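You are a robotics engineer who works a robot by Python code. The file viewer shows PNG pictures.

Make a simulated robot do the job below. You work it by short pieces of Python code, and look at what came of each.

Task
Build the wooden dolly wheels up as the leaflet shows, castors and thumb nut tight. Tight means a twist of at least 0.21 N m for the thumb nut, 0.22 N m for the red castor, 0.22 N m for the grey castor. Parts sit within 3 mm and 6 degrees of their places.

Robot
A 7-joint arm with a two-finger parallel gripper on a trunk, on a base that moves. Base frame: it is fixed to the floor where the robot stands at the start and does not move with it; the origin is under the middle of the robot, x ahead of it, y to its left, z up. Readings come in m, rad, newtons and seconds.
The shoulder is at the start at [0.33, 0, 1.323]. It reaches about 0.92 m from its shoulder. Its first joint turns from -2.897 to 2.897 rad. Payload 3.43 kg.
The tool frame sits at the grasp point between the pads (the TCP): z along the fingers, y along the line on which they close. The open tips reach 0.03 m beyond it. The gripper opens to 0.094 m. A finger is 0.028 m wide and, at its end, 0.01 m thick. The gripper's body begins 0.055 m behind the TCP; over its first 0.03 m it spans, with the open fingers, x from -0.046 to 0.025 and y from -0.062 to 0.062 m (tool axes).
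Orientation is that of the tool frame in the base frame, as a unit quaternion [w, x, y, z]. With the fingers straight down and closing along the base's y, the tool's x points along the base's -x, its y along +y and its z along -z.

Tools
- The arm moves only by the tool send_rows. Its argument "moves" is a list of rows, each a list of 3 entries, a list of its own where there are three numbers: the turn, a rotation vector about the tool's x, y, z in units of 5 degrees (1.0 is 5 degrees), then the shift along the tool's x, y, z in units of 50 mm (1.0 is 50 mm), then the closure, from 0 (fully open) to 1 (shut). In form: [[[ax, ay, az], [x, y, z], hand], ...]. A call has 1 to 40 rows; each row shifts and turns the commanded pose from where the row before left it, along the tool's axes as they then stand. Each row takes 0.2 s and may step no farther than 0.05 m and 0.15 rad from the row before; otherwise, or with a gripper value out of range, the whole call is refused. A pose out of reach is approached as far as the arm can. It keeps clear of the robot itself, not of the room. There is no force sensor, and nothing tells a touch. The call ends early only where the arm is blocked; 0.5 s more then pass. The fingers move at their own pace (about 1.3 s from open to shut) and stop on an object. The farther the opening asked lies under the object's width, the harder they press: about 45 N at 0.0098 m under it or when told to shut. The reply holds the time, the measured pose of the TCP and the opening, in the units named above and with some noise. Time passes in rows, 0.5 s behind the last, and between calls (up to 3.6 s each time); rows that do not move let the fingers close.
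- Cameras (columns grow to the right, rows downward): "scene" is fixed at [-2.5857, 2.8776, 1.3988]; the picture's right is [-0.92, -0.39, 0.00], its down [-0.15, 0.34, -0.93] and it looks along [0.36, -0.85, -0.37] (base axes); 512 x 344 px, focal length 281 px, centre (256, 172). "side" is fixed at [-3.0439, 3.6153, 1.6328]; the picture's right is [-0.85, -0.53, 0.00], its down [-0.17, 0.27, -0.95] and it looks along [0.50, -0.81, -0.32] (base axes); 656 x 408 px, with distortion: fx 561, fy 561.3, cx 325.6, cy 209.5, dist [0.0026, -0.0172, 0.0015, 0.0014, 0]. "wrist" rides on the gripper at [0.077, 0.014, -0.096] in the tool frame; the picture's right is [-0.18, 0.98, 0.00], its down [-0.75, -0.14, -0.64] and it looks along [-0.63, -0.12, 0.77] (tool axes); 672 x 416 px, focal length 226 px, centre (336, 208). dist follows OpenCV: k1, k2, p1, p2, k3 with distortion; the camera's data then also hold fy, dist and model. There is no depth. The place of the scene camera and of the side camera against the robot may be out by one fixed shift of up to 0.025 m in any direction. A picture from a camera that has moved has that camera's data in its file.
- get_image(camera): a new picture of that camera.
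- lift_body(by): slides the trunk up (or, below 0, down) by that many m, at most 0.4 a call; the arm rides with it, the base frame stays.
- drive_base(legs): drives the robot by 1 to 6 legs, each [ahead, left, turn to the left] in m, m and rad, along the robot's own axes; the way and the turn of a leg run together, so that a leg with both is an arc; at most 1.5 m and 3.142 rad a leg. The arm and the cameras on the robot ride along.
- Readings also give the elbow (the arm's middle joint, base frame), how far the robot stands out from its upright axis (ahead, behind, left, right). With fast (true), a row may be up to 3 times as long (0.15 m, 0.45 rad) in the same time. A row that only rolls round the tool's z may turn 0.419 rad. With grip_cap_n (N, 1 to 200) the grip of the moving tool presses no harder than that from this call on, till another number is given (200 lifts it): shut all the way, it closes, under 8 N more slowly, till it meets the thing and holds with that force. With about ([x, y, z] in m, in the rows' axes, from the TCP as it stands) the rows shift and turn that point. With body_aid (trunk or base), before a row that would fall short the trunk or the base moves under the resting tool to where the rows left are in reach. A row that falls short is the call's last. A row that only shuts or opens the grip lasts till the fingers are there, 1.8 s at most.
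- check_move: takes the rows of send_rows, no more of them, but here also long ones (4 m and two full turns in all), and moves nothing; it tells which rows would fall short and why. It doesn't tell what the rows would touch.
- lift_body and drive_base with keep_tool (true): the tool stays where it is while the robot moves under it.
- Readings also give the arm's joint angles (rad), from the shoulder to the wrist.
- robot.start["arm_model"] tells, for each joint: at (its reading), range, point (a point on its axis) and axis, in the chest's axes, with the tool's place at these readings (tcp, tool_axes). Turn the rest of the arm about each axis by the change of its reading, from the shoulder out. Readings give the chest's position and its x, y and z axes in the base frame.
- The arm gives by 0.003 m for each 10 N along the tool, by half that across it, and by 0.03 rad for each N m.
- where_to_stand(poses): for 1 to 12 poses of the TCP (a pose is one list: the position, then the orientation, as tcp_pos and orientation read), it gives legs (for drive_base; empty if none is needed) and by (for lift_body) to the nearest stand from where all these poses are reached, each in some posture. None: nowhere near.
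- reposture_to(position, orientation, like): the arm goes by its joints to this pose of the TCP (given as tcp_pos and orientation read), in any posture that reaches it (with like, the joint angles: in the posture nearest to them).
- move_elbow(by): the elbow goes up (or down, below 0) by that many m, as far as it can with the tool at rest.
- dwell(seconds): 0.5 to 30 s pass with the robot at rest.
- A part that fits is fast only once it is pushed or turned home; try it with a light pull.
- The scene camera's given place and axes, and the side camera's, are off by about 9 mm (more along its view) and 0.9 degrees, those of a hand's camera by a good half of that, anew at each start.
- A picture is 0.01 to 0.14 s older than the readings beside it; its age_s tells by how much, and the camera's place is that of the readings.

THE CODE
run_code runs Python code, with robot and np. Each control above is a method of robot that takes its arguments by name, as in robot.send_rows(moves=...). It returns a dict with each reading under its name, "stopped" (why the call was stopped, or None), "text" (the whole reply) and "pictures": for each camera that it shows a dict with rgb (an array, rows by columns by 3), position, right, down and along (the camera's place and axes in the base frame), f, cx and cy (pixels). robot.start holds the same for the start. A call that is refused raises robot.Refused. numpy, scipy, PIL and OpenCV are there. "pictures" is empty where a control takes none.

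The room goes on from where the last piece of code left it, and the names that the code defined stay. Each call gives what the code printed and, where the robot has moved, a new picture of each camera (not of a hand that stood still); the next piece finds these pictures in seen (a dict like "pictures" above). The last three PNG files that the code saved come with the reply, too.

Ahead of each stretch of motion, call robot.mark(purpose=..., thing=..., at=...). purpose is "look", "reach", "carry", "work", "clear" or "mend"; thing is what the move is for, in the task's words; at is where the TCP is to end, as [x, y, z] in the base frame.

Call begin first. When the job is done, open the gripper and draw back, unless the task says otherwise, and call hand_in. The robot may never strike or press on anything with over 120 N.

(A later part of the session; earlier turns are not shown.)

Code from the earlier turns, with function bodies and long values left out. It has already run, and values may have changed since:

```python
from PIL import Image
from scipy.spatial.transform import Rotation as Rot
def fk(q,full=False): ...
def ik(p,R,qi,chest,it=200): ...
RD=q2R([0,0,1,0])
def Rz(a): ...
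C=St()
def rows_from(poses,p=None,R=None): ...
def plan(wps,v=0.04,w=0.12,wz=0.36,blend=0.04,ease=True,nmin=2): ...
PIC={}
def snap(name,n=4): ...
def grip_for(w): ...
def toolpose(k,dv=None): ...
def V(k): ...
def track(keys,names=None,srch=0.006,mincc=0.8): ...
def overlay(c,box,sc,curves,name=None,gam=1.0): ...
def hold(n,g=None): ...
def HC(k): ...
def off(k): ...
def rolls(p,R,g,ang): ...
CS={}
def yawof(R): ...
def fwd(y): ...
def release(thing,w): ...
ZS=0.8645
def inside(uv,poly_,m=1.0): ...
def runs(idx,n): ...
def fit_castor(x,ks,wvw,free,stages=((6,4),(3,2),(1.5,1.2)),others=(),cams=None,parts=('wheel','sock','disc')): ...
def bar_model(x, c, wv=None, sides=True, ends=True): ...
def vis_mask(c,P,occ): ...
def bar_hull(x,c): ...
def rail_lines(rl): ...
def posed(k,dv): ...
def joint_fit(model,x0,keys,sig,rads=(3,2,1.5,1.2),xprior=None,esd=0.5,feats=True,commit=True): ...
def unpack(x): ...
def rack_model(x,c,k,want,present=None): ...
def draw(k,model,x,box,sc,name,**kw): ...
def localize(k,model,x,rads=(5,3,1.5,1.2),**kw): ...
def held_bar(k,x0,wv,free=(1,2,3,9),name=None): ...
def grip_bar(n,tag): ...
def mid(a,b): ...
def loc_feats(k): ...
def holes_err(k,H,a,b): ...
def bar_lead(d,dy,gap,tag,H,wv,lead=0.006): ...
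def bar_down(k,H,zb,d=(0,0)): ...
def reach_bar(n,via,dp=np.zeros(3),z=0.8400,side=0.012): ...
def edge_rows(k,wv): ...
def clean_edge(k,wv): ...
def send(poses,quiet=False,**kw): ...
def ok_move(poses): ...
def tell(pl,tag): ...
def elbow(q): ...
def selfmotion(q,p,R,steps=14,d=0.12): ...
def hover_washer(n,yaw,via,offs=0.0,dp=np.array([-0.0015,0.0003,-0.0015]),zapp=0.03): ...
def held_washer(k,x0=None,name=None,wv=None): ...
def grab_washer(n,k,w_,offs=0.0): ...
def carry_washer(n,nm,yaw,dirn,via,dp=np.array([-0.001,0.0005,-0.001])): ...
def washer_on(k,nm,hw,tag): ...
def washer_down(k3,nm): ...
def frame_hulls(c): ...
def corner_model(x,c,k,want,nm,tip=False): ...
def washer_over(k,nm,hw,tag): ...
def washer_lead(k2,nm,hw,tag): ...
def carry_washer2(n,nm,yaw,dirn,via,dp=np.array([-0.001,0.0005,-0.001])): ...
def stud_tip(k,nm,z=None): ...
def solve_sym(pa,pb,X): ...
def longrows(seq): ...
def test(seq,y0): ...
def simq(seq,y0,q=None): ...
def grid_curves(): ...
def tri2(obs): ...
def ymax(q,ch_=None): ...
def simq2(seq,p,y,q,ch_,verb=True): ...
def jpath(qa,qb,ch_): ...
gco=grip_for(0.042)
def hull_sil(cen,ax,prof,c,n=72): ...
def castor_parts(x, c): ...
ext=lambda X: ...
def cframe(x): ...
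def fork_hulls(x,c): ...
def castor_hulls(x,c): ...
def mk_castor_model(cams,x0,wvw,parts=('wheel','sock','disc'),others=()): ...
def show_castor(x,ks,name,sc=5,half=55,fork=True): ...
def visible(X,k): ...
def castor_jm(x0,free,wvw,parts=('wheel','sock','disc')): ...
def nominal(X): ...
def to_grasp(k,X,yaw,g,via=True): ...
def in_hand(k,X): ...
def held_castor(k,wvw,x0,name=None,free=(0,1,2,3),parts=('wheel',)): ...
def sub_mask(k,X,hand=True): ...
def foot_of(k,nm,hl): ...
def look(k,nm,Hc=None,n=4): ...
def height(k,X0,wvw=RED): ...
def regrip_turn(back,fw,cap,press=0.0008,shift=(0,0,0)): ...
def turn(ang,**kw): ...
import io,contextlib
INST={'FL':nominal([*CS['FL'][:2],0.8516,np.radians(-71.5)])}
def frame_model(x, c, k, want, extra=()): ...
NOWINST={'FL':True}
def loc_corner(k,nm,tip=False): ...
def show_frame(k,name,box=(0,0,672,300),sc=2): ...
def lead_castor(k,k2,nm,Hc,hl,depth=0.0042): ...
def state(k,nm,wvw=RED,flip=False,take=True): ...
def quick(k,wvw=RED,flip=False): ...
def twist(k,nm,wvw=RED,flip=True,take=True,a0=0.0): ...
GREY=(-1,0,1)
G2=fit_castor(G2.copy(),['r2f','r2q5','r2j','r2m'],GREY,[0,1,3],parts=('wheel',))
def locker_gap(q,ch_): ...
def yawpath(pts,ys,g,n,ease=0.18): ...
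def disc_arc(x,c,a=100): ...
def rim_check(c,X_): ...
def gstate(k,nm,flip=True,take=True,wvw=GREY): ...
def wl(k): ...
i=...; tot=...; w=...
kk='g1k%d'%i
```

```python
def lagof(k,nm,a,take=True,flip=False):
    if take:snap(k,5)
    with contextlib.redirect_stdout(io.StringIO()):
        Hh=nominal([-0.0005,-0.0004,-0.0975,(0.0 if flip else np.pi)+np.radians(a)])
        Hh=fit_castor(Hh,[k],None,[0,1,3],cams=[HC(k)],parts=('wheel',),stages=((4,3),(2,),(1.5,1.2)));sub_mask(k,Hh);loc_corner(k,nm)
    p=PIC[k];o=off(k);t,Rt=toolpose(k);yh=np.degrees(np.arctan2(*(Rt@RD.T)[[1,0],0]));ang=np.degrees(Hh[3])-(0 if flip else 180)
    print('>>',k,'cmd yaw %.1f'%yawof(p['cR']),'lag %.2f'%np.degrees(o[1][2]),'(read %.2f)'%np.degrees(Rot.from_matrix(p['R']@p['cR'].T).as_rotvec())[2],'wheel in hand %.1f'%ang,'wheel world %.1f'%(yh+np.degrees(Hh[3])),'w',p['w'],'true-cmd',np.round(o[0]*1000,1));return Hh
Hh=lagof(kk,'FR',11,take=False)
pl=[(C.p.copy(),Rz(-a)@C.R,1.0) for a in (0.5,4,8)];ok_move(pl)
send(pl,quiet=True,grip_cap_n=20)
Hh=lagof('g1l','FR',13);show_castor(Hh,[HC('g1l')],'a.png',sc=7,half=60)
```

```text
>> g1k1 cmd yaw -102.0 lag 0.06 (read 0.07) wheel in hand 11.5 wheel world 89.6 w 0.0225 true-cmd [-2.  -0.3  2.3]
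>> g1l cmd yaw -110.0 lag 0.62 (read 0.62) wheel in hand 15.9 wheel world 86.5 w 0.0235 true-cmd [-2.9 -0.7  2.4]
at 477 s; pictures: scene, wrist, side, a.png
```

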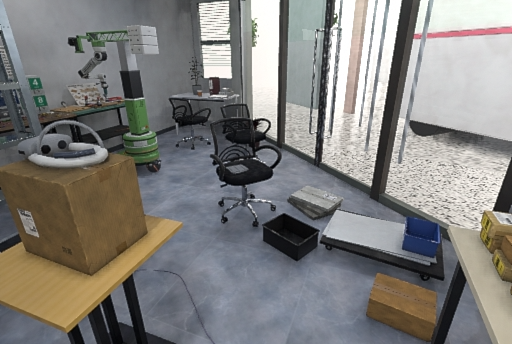

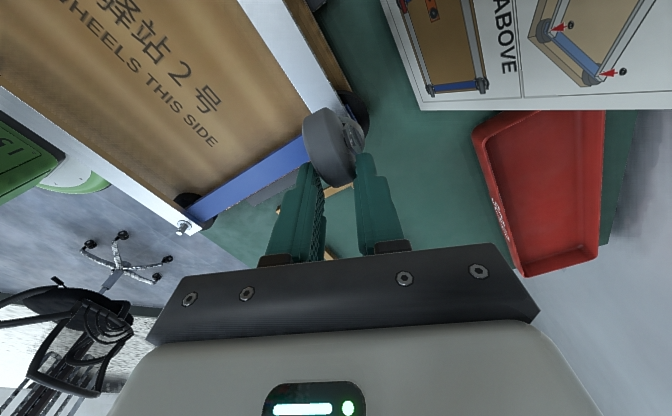

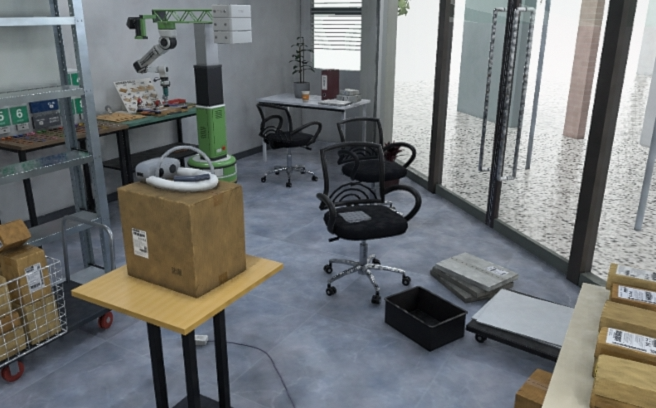

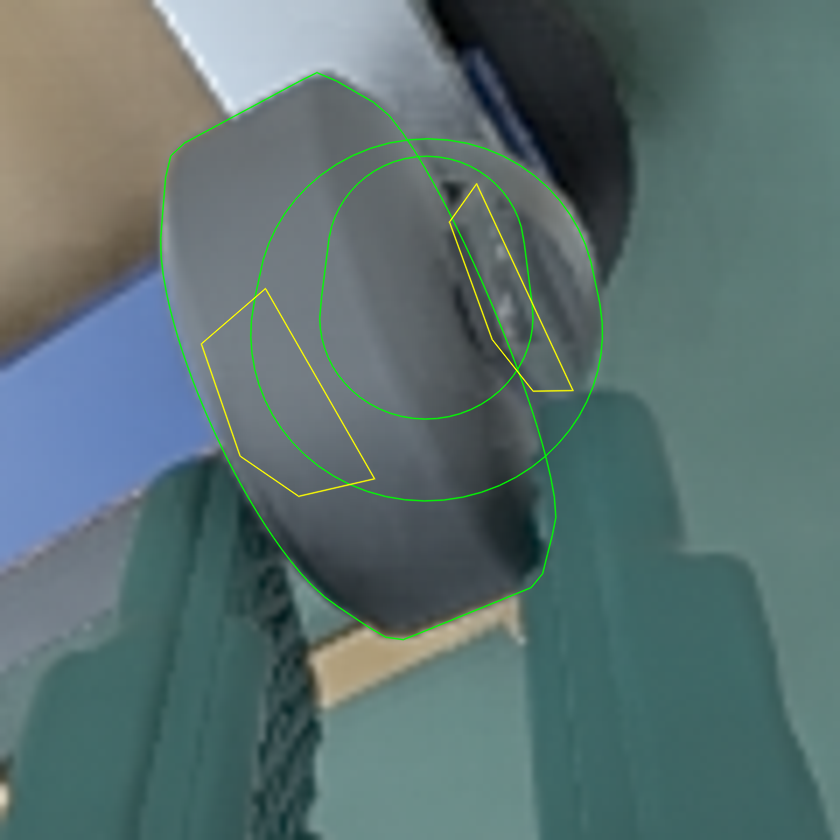

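```python
robot.mark(purpose='clear',thing='grey castor',at=list(C.p+[0,0,0.04]))
send(hold(1,grip_for(0.046)),quiet=True)
Hh=lagof('g1m','FR',16)
X=nominal([*CS['FR'][:2],0.8516,np.radians(86.5)]);X=fit_castor(X,['g1m'],None,[0,1,2,3],parts=('wheel',),stages=((3,2),(2,),(1.5,1.2)));print(np.round((X[:3]-[*CS['FR'][:2],0.8516])*1000,2),np.degrees(X[3]))
INST['FR']=X.copy();NOWINST['FR']=True
show_castor(X,['g1m'],'a.png',sc=7,half=65)
y0=yawof(C.R);q=np.array(C.last['joint angles']);ch=np.array(C.last['chest position']);print(C.p,q,C.last['elbow'])
G2=nominal(G2)
for yg in (np.degrees(G2[3]),np.degrees(G2[3])-180):
    Wp=np.r_[G2[:2],0.936]-0.03*fwd(np.degrees(G2[3]))
    pre=[(C.p+[0,0,0.03],y0),([0.935,0.08,0.99],y0+0.25*(yg-y0)),([0.95,0.32,0.99],y0+0.7*(yg-y0)),([1.0,0.44,0.975],y0+0.92*(yg-y0)),(Wp,yg),([*G2[:2],0.904],yg)]
    qg=simq2(pre,C.p,y0,q,ch);S=[*CS['NR'][:2],0.95];ys=92
    post=[([*G2[:2],0.935],yg),([0.93,0.46,0.975],yg+0.2*(ys-yg)),([0.82,0.33,0.985],yg+0.45*(ys-yg)),([0.77,0.14,0.985],yg+0.75*(ys-yg)),(S,ys)]
    simq2(post+[(S,ys-360),(S,ys-415)],[*G2[:2],0.904],yg,qg,ch);test(pre+post,y0)
```

```text
>> g1m cmd yaw -110.0 lag -0.28 (read -0.20) wheel in hand 15.0 wheel world 84.7 w 0.0456 true-cmd [-0.4  1.4  2. ]
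  fit n 62 med res 0.16
[0.17 0.4  0.39] 84.7252449919573
[ 0.9315 -0.0077  0.947 ] [-0.251  1.005  1.628  1.457 -1.011 -1.463  0.67 ] [0.8622, 0.3132, 1.2108]
[ 0.932 -0.008  0.977] -110.00000000000003 [-0.26  1.04  1.6   1.51 -1.04 -1.51  0.64] elbow [0.869 0.315 1.22 ] ymax 0.058 e 0.0000
[0.935 0.08  0.99 ] -67.02974580318866 [-0.54  0.96  1.58  1.7  -0.96 -1.64  0.03] elbow [0.83  0.394 1.195] ymax 0.154 e 0.0000
[0.95 0.32 0.99] 10.316711751071807 [-1.21  0.82  1.53  1.81 -0.84 -1.76 -0.69] elbow [0.682 0.513 1.158] ymax 0.424 e 0.0000
[1.    0.44  0.975] 48.13053544426583 [-1.23  0.81  1.32  1.51 -0.79 -1.71 -0.96] elbow [0.678 0.518 1.161] ymax 0.552 e 0.0000
[1.048 0.488 0.936] 61.88101678724548 [-1.07  0.84  1.18  1.15 -0.76 -1.56 -1.02] elbow [0.718 0.505 1.173] ymax 0.600 e 0.0000
[1.062 0.514 0.904] 61.88101678724548 [-1.    0.86  1.14  0.93 -0.77 -1.44 -0.91] elbow [0.738 0.497 1.18 ] ymax 0.625 e 0.0000
[1.062 0.514 0.935] 61.88101678724548 [-1.03  0.88  1.14  1.02 -0.78 -1.51 -0.94] elbow [0.733 0.507 1.186] ymax 0.626 e 0.0000
[0.93  0.46  0.975] 67.90481342979638 [-1.5   0.7   1.38  1.73 -0.71 -1.81 -1.22] elbow [0.605 0.51  1.129] ymax 0.572 e 0.0000
[0.82  0.33  0.985] 75.43455923298501 [-1.88  0.54  1.85  2.22 -0.57 -1.99 -1.58] elbow [0.529 0.455 1.086] ymax 0.440 e 0.0000
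[0.77  0.14  0.985] 84.47025419681137 [-1.27  0.52  1.96  2.28 -0.53 -2.01 -2.45] elbow [0.634 0.424 1.08 ] ymax 0.223 e 0.0000
[ 0.71  -0.012  0.95 ] 92 [-0.7   0.26  1.75  2.07 -0.28 -2.01 -2.79] elbow [0.641 0.298 1.049] ymax 0.059 e 0.0001
[ 0.71  -0.012  0.95 ] -268 [ 0.27  1.55  2.34  1.93 -1.23 -0.87  2.34] elbow [0.9   0.144 1.376] ymax -0.010 e 0.0000
[ 0.71  -0.012  0.95 ] -323 [ 0.58  1.76  2.57  1.92 -1.34 -0.51  3.  ] elbow [0.85  0.051 1.449] ymax -0.036 e 0.0541
every row is in reach
[ 0.932 -0.008  0.977] -110.00000000000003 [-0.26  1.04  1.6   1.51 -1.04 -1.51  0.64] elbow [0.869 0.315 1.22 ] ymax 0.058 e 0.0000
[0.935 0.08  0.99 ] -112.02974580318866 [-0.52  1.07  1.69  1.69 -1.06 -1.53  0.74] elbow [0.85  0.398 1.228] ymax 0.150 e 0.0000
[0.95 0.32 0.99] -115.68328824892818 [-1.11  1.21  1.85  1.77 -1.16 -1.39  1.27] elbow [0.736 0.561 1.269] ymax 0.414 e 0.0000
[1.    0.44  0.975] -117.46946455573416 [-1.18  1.24  1.82  1.46 -1.26 -1.3   1.69] elbow [0.717 0.578 1.28 ] ymax 0.548 e 0.0000
[1.048 0.488 0.936] -118.11898321275453 [-1.07  1.18  1.78  1.09 -1.3  -1.22  1.95] elbow [0.747 0.551 1.262] ymax 0.599 e 0.0000
[1.062 0.514 0.904] -118.11898321275453 [-1.    1.13  1.75  0.87 -1.33 -1.17  2.1 ] elbow [0.762 0.53  1.247] ymax 0.626 e 0.0000
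[1.062 0.514 0.935] -118.11898321275453 [-1.03  1.18  1.74  0.96 -1.33 -1.22  2.06] elbow [0.757 0.544 1.263] ymax 0.626 e 0.0000
[0.93  0.46  0.975] -76.09518657020362 [-1.4   1.2   1.85  1.67 -1.17 -1.35  0.96] elbow [0.644 0.602 1.266] ymax 0.568 e 0.0000
[0.82  0.33  0.985] -23.56544076701499 [-1.56  0.97  1.93  2.17 -0.88 -1.65 -0.28] elbow [0.589 0.568 1.188] ymax 0.427 e 0.0000
[0.77  0.14  0.985] 39.47025419681137 [-1.27  0.52  1.96  2.28 -0.53 -2.01 -1.67] elbow [0.634 0.424 1.08 ] ymax 0.223 e 0.0000
[ 0.71  -0.012  0.95 ] 92 [-0.7   0.26  1.75  2.07 -0.28 -2.01 -2.79] elbow [0.641 0.298 1.049] ymax 0.059 e 0.0002
[ 0.71  -0.012  0.95 ] -268 [ 0.27  1.55  2.33  1.93 -1.23 -0.87  2.34] elbow [0.9   0.144 1.376] ymax -0.010 e 0.0000
[ 0.71  -0.012  0.95 ] -323 [ 0.58  1.76  2.57  1.92 -1.34 -0.51  3.  ] elbow [0.85  0.051 1.449] ymax -0.036 e 0.0541
every row is in reach
at 478 s; pictures: scene, wrist, side, a.png
```

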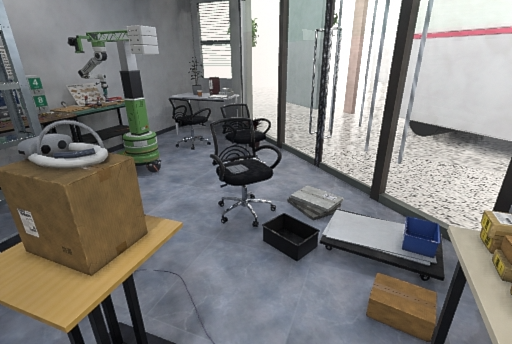

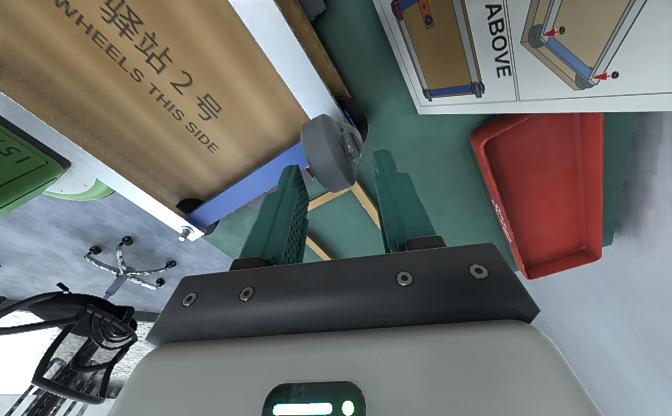

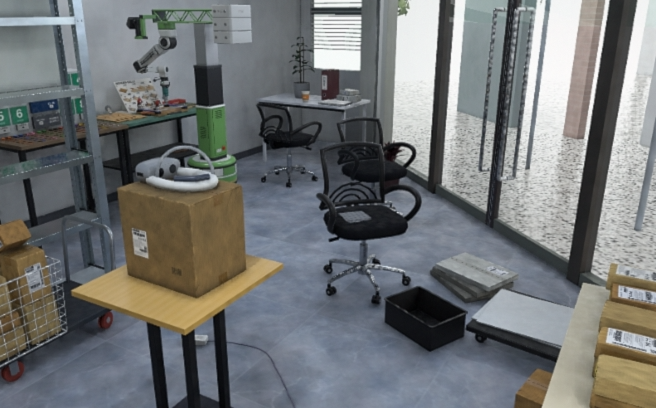

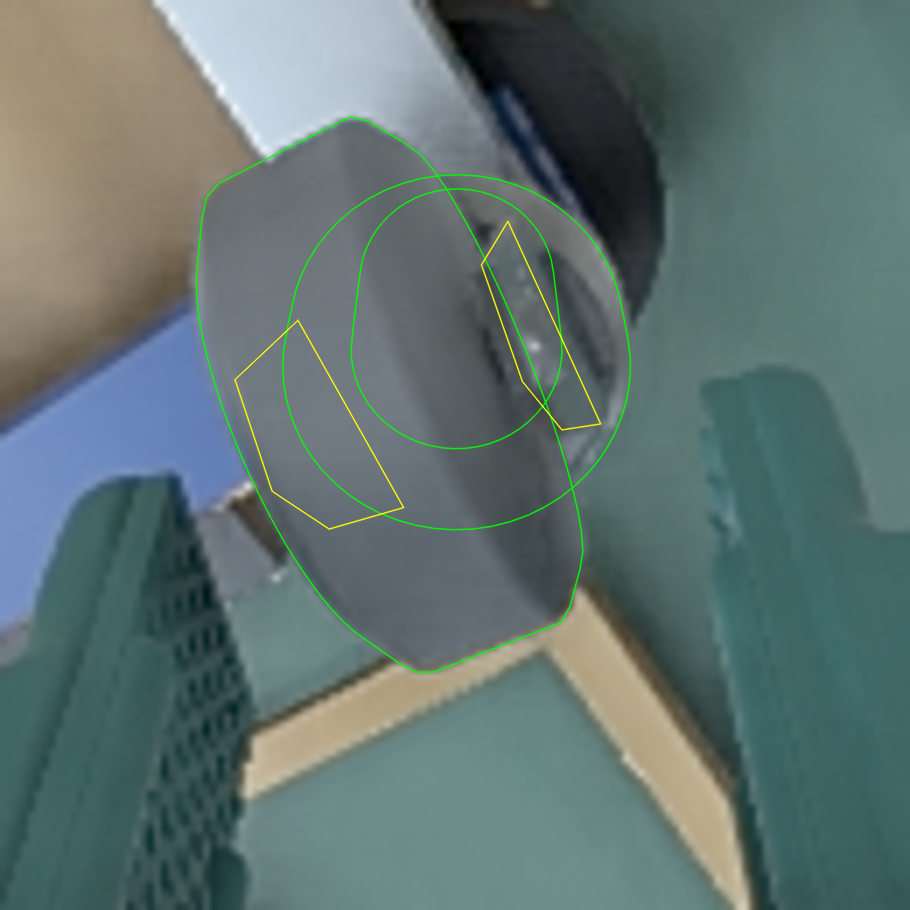

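```python
p0=C.p.copy();yg=np.degrees(G2[3]);Wp=np.r_[G2[:2],0.936]-0.03*fwd(yg)
robot.mark(purpose='reach',thing='grey castor',at=[G2[0],G2[1],0.904])
pl=plan([(p0+[0,0,0.033],C.R,C.g,0.02),(np.array([0.935,0.08,0.99]),Rz(y0+0.25*(yg-y0))@RD,gco),(np.array([0.95,0.32,0.99]),Rz(y0+0.7*(yg-y0))@RD,gco),(np.array([1.0,0.43,0.975]),Rz(y0+0.92*(yg-y0))@RD,gco),(Wp,Rz(yg)@RD,gco,0.03)],blend=0.015,v=0.04,w=0.145);print(len(pl));ok_move(pl)
r=send(pl);print(r['elbow'])
snap('g2a',6);track(['g2a'],srch=0.004);loc_feats('g2a');print(off('g2a'))
X=fit_castor(G2.copy(),['g2a'],GREY,[0,1,3],parts=('wheel',));print(X[:2],np.degrees(X[3]));in_hand('g2a',X);rim_check(V('g2a'),X)
show_castor(X,['g2a'],'a.png',sc=9,half=50)
```

```text
26
t 483.5 stop None tcp [1.0489 0.4875 0.9378] err mm [ 0.8 -0.3  1.8] rot err deg [ 0.14  0.22 -0.19] w 0.0423
   q [-1.063, 0.84, 1.166, 1.147, -0.752, -1.566, -1.007] chest [0.5507, 0.2703, 1.4091]
[0.7181, 0.5053, 1.1739]
{'g2a': 0}
   g2a feat 0 edges 0 dv [0. 0. 0.] [0. 0. 0.] sd [1. 1. 1.] [0.069 0.069 0.069]
(array([0.0003, 0.0018, 0.0013]), array([ 0.0027,  0.0031, -0.0038]))
  fit n 16 med res 0.067
[1.0617 0.5129] 60.44537709093359
socket foot in hand mm [  26.78   -1.18 -129.83] wheel dir -1.22 axis [0.05 0.23]
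-107:-0.0 -96:0.1 -85:0.5 -75:0.6 -64:- -53:- -42:- -30:0.2 -18:0.1 -5:-0.0 7:-0.1 20:-0.5 32:1.2 45:-0.6 56:-0.8 67:- 78:- 89:- 100:-1.7
at 484 s; pictures: scene, wrist, side, a.png
```

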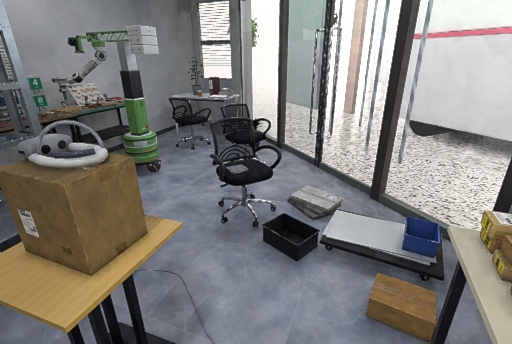

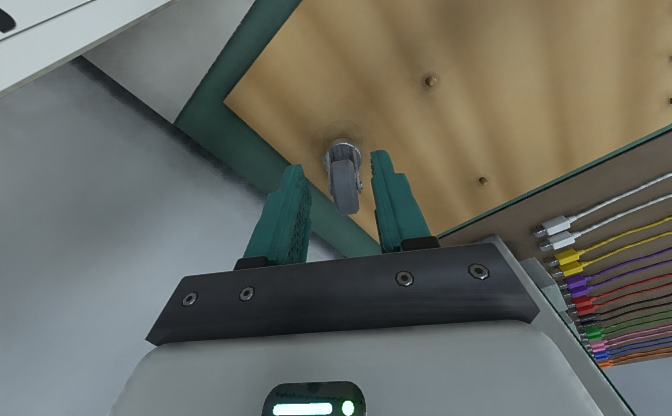

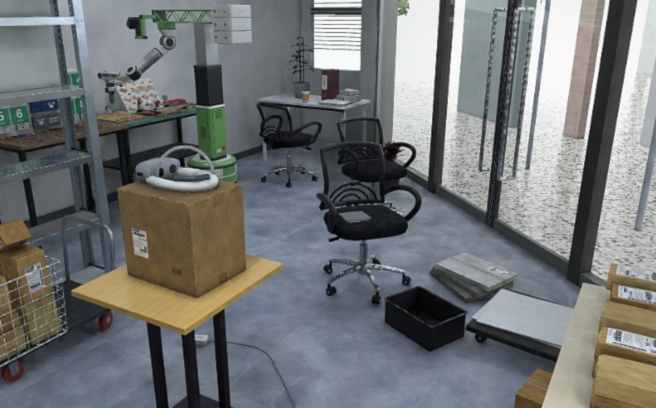

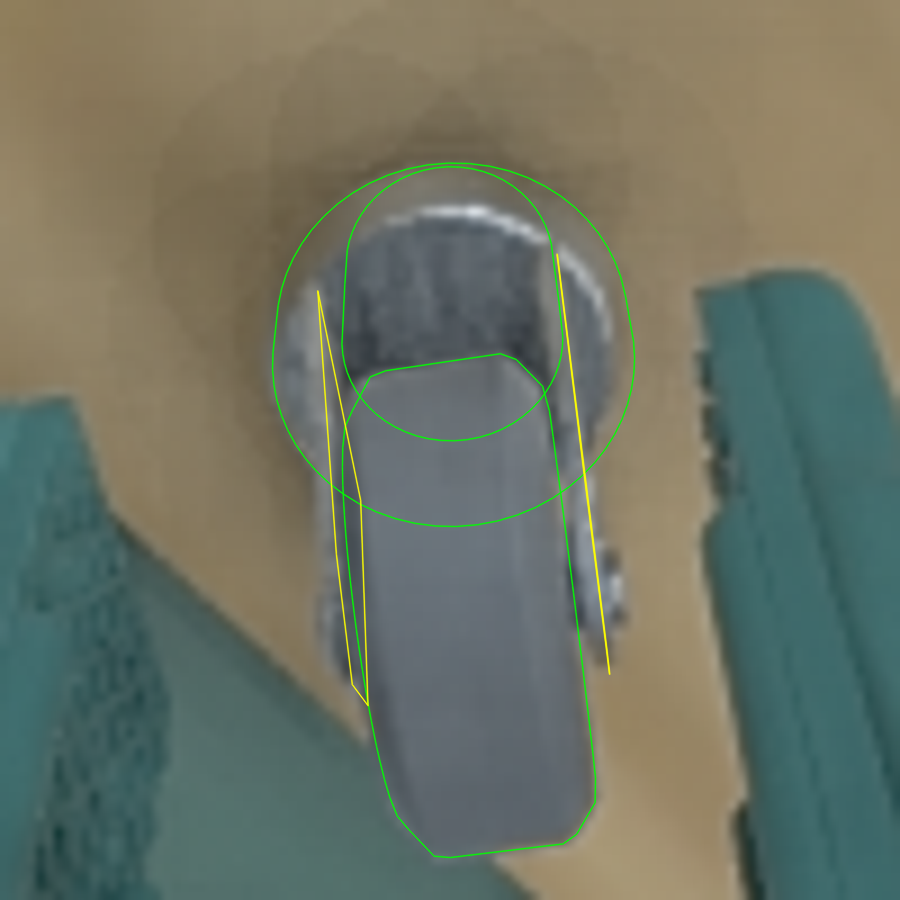

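```python
G2=nominal(X);G2[3]=np.radians(61.5);yg=61.5;G2[:2]+=-0.0004*fwd(yg+90)[:2]+0.0003*fwd(yg)[:2]
Xt_=G2.copy();Xt_[:2]+=0.0003*fwd(yg+90)[:2]
r=to_grasp('g2a',Xt_,yg,gco)
snap('g2b',6);print(off('g2b'))
X=fit_castor(G2.copy(),['g2b'],GREY,[0,1,3],parts=('wheel',));rel=in_hand('g2b',X);print('axis-tcp',(X[:2]-toolpose('g2b')[0][:2])*1000)
rim_check(V('g2b'),X)
show_castor(X,['g2b'],'a.png',sc=7,half=65)
```

```text
t 484.8 stop None tcp [1.0625 0.5131 0.9039] err mm [0.9 1.7 1.5] rot err deg [ 0.14  0.22 -0.03] w 0.0423
   q [-0.986, 0.853, 1.112, 0.929, -0.747, -1.445, -0.901] chest [0.5507, 0.2704, 1.4091]
(array([-0.001 ,  0.0014,  0.0019]), array([ 0.0023,  0.0022, -0.0018]))
  fit n 13 med res 0.072
socket foot in hand mm [ -0.61  -0.97 -96.83] wheel dir -0.4 axis [0.06 0.17]
axis-tcp [ 0.3566 -0.7716]
-104:-0.7 -93:-0.4 -82:-1.0 -71:-1.2 -60:- -49:0.8 -37:0.4 -26:0.6 -14:0.6 -1:0.5 10:0.5 23:-0.9 35:0.5 47:-1.5 59:0.0 70:- 81:- 92:-0.3 103:-
at 485 s; pictures: scene, wrist, side, a.png
```

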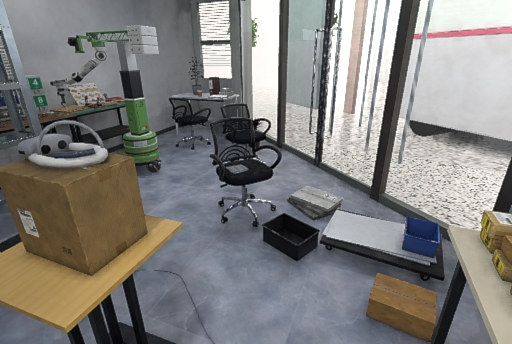

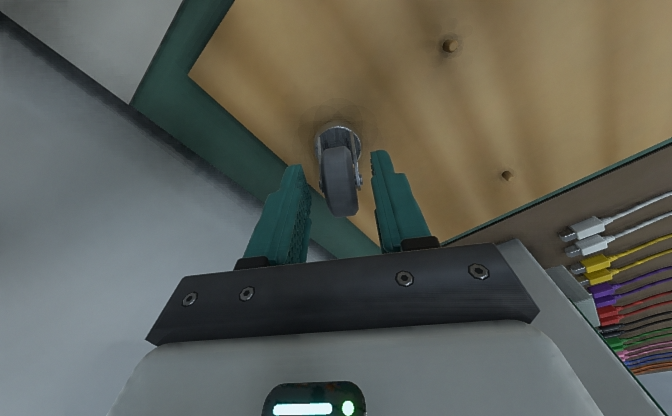

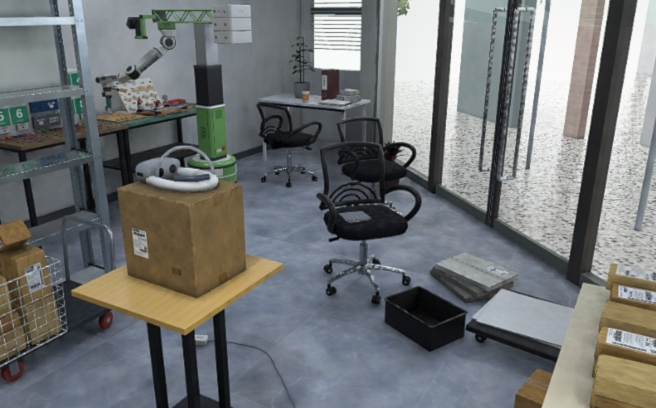

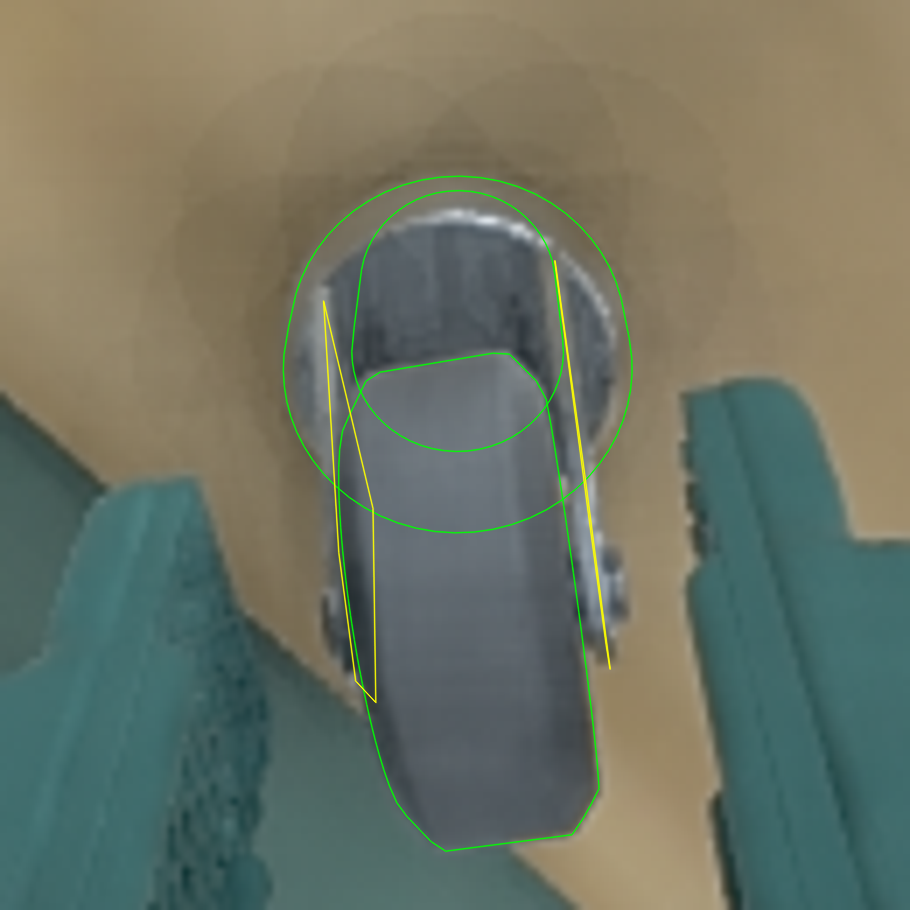

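```python
r=send(hold(1,1.0),grip_cap_n=30)
snap('g2c',6)
H=nominal([-0.0006,-0.0004,-0.0968,0.0]);hc=HC('g2c');rim_check(hc,H)
ims=[overlay(HC(k_),(305,110,375,225),7,[(np.vstack([P,P[:1]]),(0,255,0)) for n_,(P,N) in castor_parts(H,hc).items() if n_!='sock'],gam=0.7) for k_ in ('g1c','g2c')]
Image.fromarray(np.hstack(ims)).save('a.png')
y0=yawof(C.R);q=np.array(C.last['joint angles']);S=[*CS['NR'][:2],0.95];Sh=[*CS['NR'][:2],0.968]
for ys in (85,95,102):
    post=[(C.p+[0,0,0.03],y0),([0.93,0.46,0.975],y0+5),([0.82,0.33,0.982],y0+12),([0.78,0.16,0.982],y0+18),(Sh,ys),(S,ys),(S,ys-360),(S,ys-60)]
    print(ys);test(post,y0)
for ye in (-300,-310,-320):print(ye);test(post[:4]+[(S,95),(S,ye)],y0)
```

```text
t 487.0 stop None tcp [1.0626 0.5129 0.9038] err mm [1.  1.5 1.4] rot err deg [ 0.18  0.37 -0.03] w 0.0193
   q [-0.983, 0.855, 1.112, 0.925, -0.747, -1.447, -0.901] chest [0.5505, 0.2704, 1.4092]
-109:0.4 -98:-0.1 -87:0.3 -76:-0.2 -65:- -54:0.8 -43:0.4 -31:0.4 -19:0.4 -7:0.2 5:0.2 17:0.2 30:-0.4 42:-0.3 54:-0.3 65:-0.4 76:- 87:- 98:-0.8 109:-
85
every row is in reach
95
every row is in reach
102
would fall short: row 5 (row 5: joint 6, 7 at its end (1 is at the shoulder); short by 0.024 m and 0.052 rad; another posture of the arm reaches the last pose; with body_aid the robot looks for a place from which the rows are in reach)
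-300
every row is in reach
-310
every row is in reach
-320
would fall short: row 9 (row 9: joint 3, 7 at its end (1 is at the shoulder); short by 0.001 m and 0.07 rad; another posture of the arm reaches the last pose; with body_aid the robot looks for a place from which the rows are in reach)
at 487 s; pictures: scene, wrist, side, a.png
```

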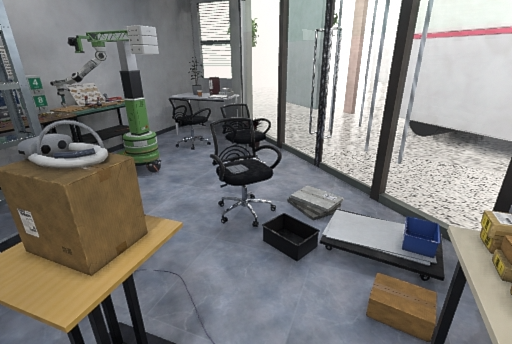

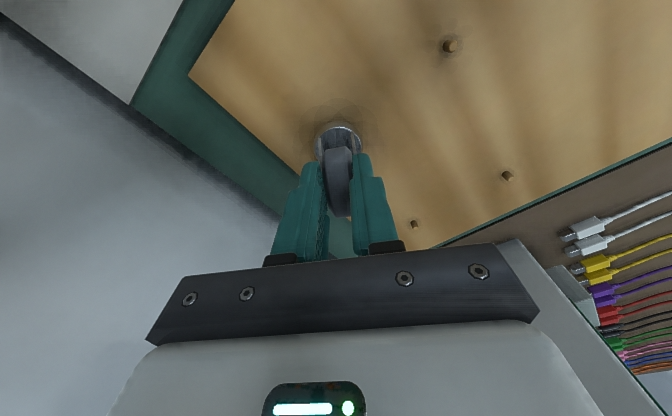

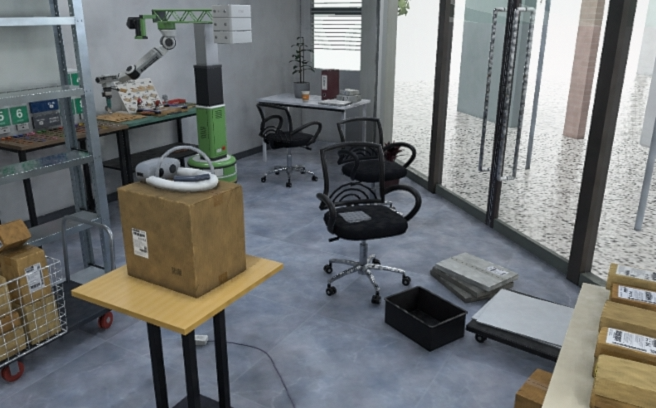

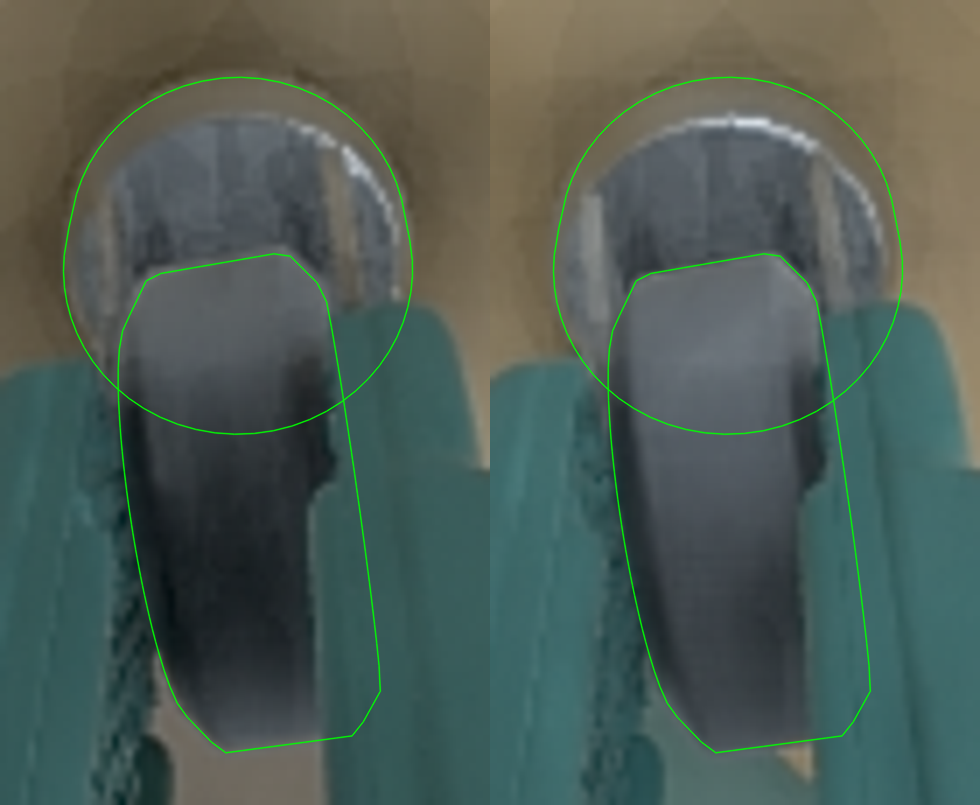

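```python
HL=np.array([-0.0002,-0.0006,-0.0965]);H=nominal([*HL,0.0]);ys=80;Rr=Rz(ys)@RD;p0=C.p.copy();ch=np.array(C.last['chest position'])
tg=np.r_[CS['NR'][:2],ZS+0.004+0.0965]-np.array([-0.001,0.001,0.001])-(Rz(ys)@HL)*[1,1,0]
pl=plan([(p0+[0,0,0.03],C.R,1.0,0.02),(np.array([1.02,0.505,0.968]),C.R,1.0),(np.array([0.86,0.43,0.98]),Rz(63)@RD,1.0),(np.array([0.81,0.31,0.982]),Rz(65)@RD,1.0),(np.array([0.785,0.17,0.982]),Rz(70)@RD,1.0),(tg+[0.01,0.024,0.014],Rz(78)@RD,1.0,0.04),(tg,Rr,1.0,0.014)],blend=0.02,v=0.042,w=0.145);print(len(pl))
def arm_gap(q,ch_):
    p,R,pts,axs=fk(q,True);w=pts[5]-axs[5]*0.065;segs=[(pts[2],pts[3]),(pts[3],pts[4]),(pts[4],w)];best=9
    for n,X_ in INST.items():
        o,f,l,ez=cframe(X_);wc=o+f*0.012+ez*0.055
        for A,B in segs:
            for u in np.linspace(0,1,8):best=min(best,np.linalg.norm(A+(B-A)*u+ch_-wc)-0.027-0.07)
    return best
qq=q.copy();gaps=[]
for P_,R_,g_ in pl+[(tg-[0,0,0.015],Rr,1)]:qq,e=ik(P_,R_,qq,ch);gaps.append(arm_gap(qq,ch))
print('min arm gap',np.round(min(gaps),3),np.round(qq,2));assert min(gaps)>0.025
ok_move(pl);t_=robot.check_move(moves=(rows_from(pl)+[[[0,0,24],[0,0,0],1.0]]*3))['text'];print(t_)
robot.mark(purpose='carry',thing='grey castor',at=[*CS['NR'][:2],0.953])
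r=send(pl);print(r['elbow'],arm_gap(np.array(r['joint angles']),ch))
k='g2d';look(k,'NR',H,6)
d=foot_of(k,'NR',HL);show_frame(k,'a.png');rim_check(HC(k),H)
overlay(HC(k),(295,90,385,225),7,[(np.vstack([P,P[:1]]),(0,255,0)) for n_,(P,N) in castor_parts(H,HC(k)).items() if n_!='sock'],'b.png',gam=0.7);
```

```text
22
min arm gap 0.063 [-0.53  0.39  1.71  2.04 -0.42 -1.95 -2.74]
every row is in reach
t 491.7 stop None tcp [ 0.7116 -0.0129  0.9639] err mm [ 1.   0.2 -0.1] rot err deg [ 0.    0.   -0.07] w 0.0193
   q [-0.508, 0.387, 1.656, 2.07, -0.426, -1.998, -2.737] chest [0.5506, 0.2701, 1.4084]
[0.6906, 0.3046, 1.0635] 0.06252347140992187
{'g2d': 6}
   g2d feat 6 edges 428 dv [ 0.24 -0.36  0.81] [ 0.022 -0.051  0.021] sd [0.1  0.16 0.28] [0.038 0.046 0.022]
g2d foot-tip mm [0.18 1.03 3.71] true-cmd [-0.84  1.97  0.71] [ 0.04 -0.01 -0.17]
-109:- -98:-0.3 -87:-0.0 -76:0.1 -65:0.8 -54:0.7 -43:1.0 -31:1.0 -19:0.5 -7:0.7 5:1.4 17:1.5 30:0.3 42:1.1 54:0.4 65:0.6 76:- 87:- 98:- 109:-1.0
at 492 s; pictures: scene, wrist, side, a.png, b.png
```

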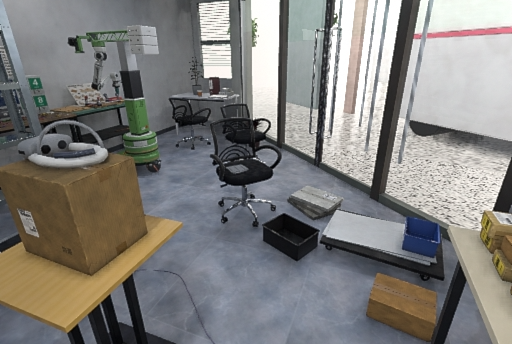

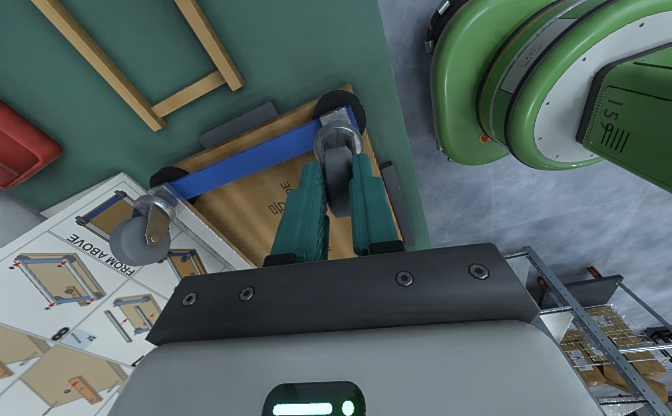

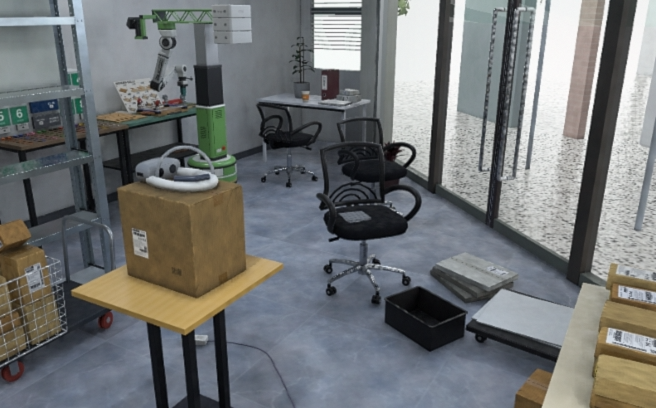

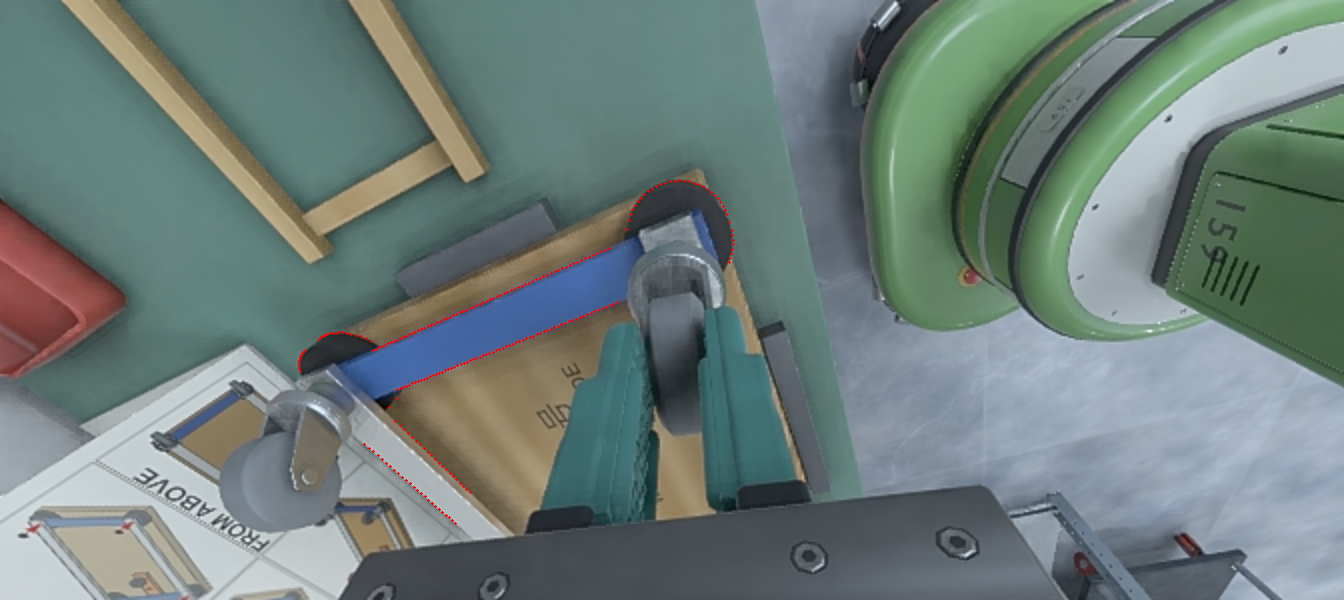

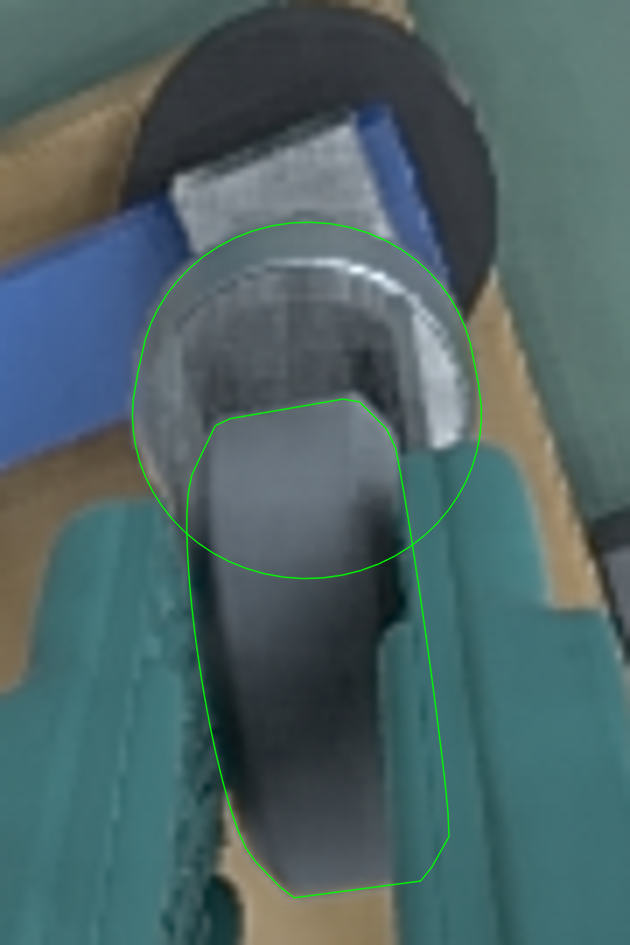

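```python
HL=np.array([-0.0005,-0.0006,-0.0967]);H=nominal([*HL,0.0])
d=lead_castor('g2d','g2e','NR',H,HL,depth=0.0045);rim_check(HC('g2e'),H)
```

```text
g2d foot-tip mm [0.12 0.74 3.51] true-cmd [-0.84  1.97  0.71] [ 0.04 -0.01 -0.17]
{'g2e': 5}
   g2e feat 5 edges 433 dv [-0.83 -0.05 -0.13] [-0.117  0.03   0.03 ] sd [0.09 0.15 0.25] [0.038 0.044 0.022]
g2e foot-tip mm [-0.54 -0.07 -3.85] true-cmd [-1.39  1.82  1.37] [ 0.09 -0.01 -0.21]
give 0.65
-109:- -98:-0.2 -87:0.1 -76:0.3 -65:0.7 -54:0.6 -43:0.7 -31:0.0 -19:0.1 -7:0.4 5:0.4 17:1.4 30:1.0 42:0.1 54:1.0 65:0.3 76:0.2 87:- 98:- 109:-
at 493 s; pictures: scene, wrist, side
```

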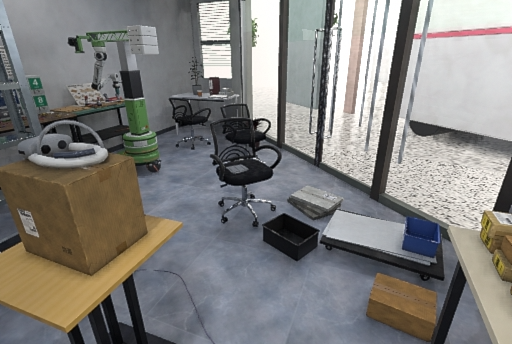

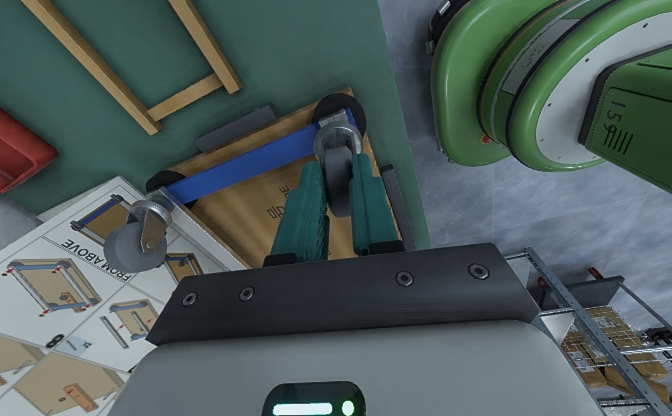

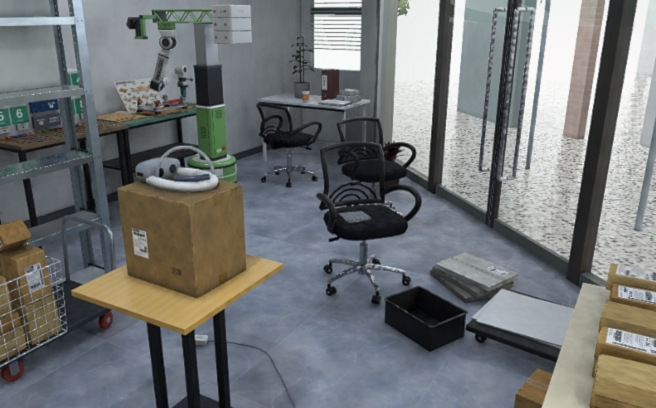

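```python
robot.mark(purpose='work',thing='grey castor',at=list(C.p-[0,0,0.01]))
ab=[float(v) for v in RD.T@np.array([-0.0005,-0.0005,0])]
a=C.p+[0.0003,0,0];b=a-[0,0,0.0061]
pl=[(a-[0,0,z],C.R,1.0) for z in (0.0018,0.004,0.0054,0.0061)]+rolls(b,C.R,1.0,-360)
t_=robot.check_move(moves=rows_from(pl),about=ab)['text'];print(t_);assert 'every row' in t_
r=send(pl,grip_cap_n=22,about=ab);print(r['elbow'])
gstate('g2g','NR');d=foot_of('g2g','NR',HL);rim_check(HC('g2g'),H)
pl=rolls(C.p,C.R,0,360);pl+=rolls(C.p,pl[-1][1],0,-360);tell(pl,'next')
q=simq2([(C.p,80),(C.p,-280),(C.p,80)],C.p,-280,r['joint angles'],ch);print(arm_gap(q,ch))
```

```text
every row is in reach
t 497.5 stop None tcp [ 0.712  -0.0136  0.9508] err mm [1.2 0.2 0.9] rot err deg [ 0.1   0.24 -0.14] w 0.0195
   q [0.255, 1.541, 2.318, 1.923, -1.232, -0.892, 2.58] chest [0.55, 0.2701, 1.409]
[0.9023, 0.148, 1.3731]
>> g2g yaw 80.0 gap 3.48 hand z 0.9513 w 0.0195 lag -0.05 true-cmd [-0.8  1.8  1.4] tcp-stud [-0.17  0.38] tips above foot 65.2 6
g2g foot-tip mm [ 0.05 -0.01 -9.89] true-cmd [-0.79  1.82  1.43] [ 0.13  0.17 -0.05]
-109:0.2 -98:-0.4 -87:-0.4 -76:-0.1 -65:0.5 -54:0.5 -43:0.4 -31:0.1 -19:0.1 -7:1.3 5:0.3 17:0.4 30:1.8 42:0.3 54:0.9 65:0.7 76:0.6 87:-1.4 98:- 109:-
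next -> every row is in reach
[ 0.711 -0.014  0.95 ] 80 [-0.69  0.25  1.74  2.07 -0.27 -2.01 -2.57] elbow [0.64  0.296 1.049] ymax 0.058 e 0.0000
[ 0.711 -0.014  0.95 ] -280 [ 0.27  1.55  2.33  1.92 -1.23 -0.88  2.56] elbow [0.9   0.145 1.375] ymax -0.011 e 0.0000
[ 0.711 -0.014  0.95 ] 80 [-0.67  0.26  1.73  2.06 -0.29 -2.   -2.59] elbow [0.645 0.298 1.05 ] ymax 0.057 e 0.0000
0.05851085339481368
at 498 s; pictures: scene, wrist, side
```

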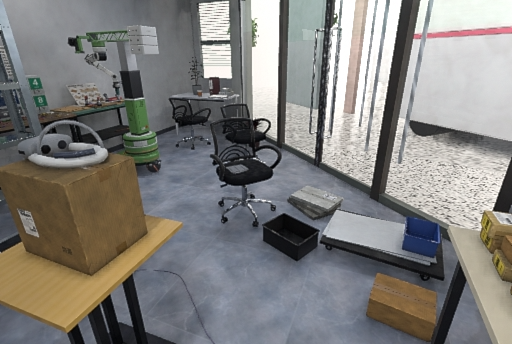

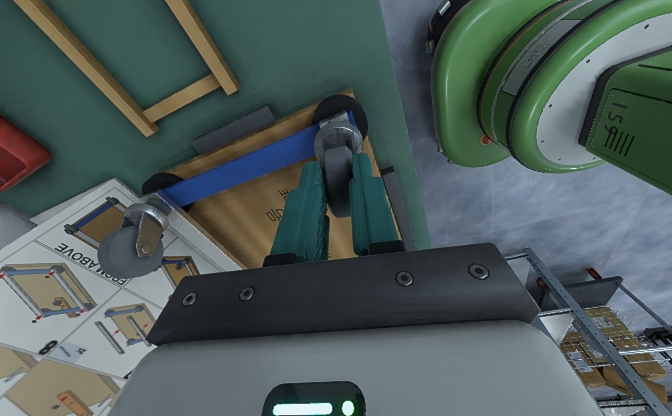

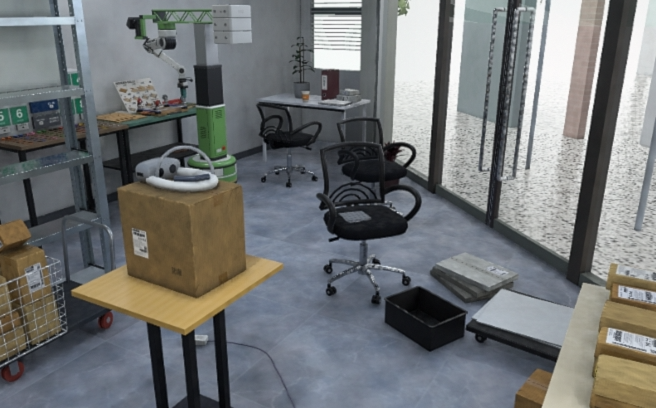

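```python
r=regrip_turn(360,360,18,press=0.0009,shift=(0.0001,-0.0002,0.0002));gstate('g2h','NR')
```

```text
t 511.2 stop None tcp [ 0.7118 -0.0135  0.9501] err mm [0.9 0.5 0.9] rot err deg [ 0.01  0.16 -0.14] w 0.0196
   q [0.264, 1.552, 2.327, 1.923, -1.234, -0.878, 2.573] chest [0.5499, 0.2703, 1.4059]
>> g2h yaw 80.0 gap 2.13 hand z 0.9502 w 0.0196 lag -0.19 true-cmd [-1.   1.7  1.1] tcp-stud [-0.25  0.1 ] tips above foot 65.5 5
at 511 s; pictures: scene, wrist, side
```

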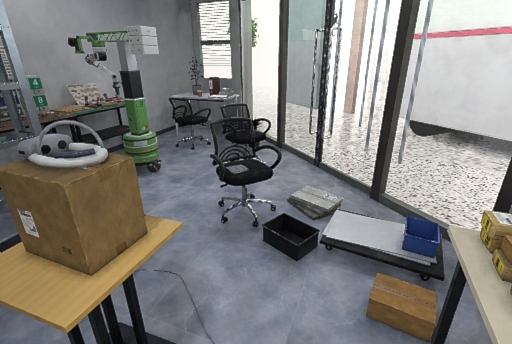

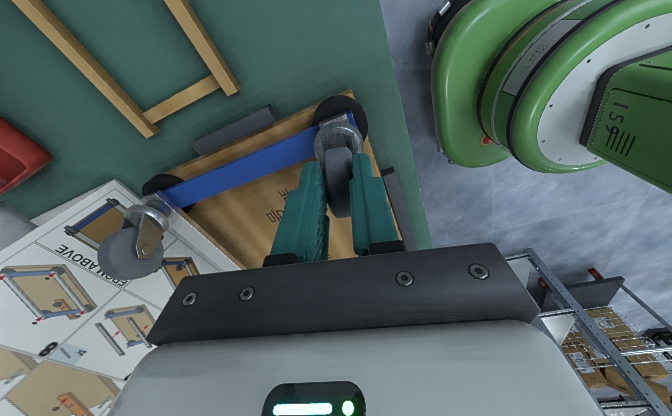

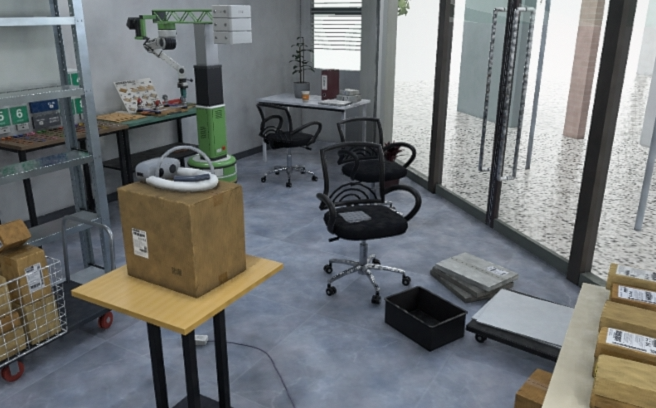

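```python
r=regrip_turn(360,360,12,press=0.0012);gstate('g2i','NR')
```

```text
t 525.3 stop None tcp [ 0.7117 -0.0122  0.9498] err mm [0.8 1.8 1.8] rot err deg [ 0.03  0.32 -0.07] w 0.0197
   q [0.271, 1.555, 2.337, 1.922, -1.236, -0.864, 2.567] chest [0.5503, 0.27, 1.4073]
>> g2i yaw 80.0 gap 0.95 hand z 0.9497 w 0.0197 lag -0.02 true-cmd [-0.8  2.4  1.7] tcp-stud [-0.08  0.78] tips above foot 66.2 5
at 525 s; pictures: scene, wrist, side
```

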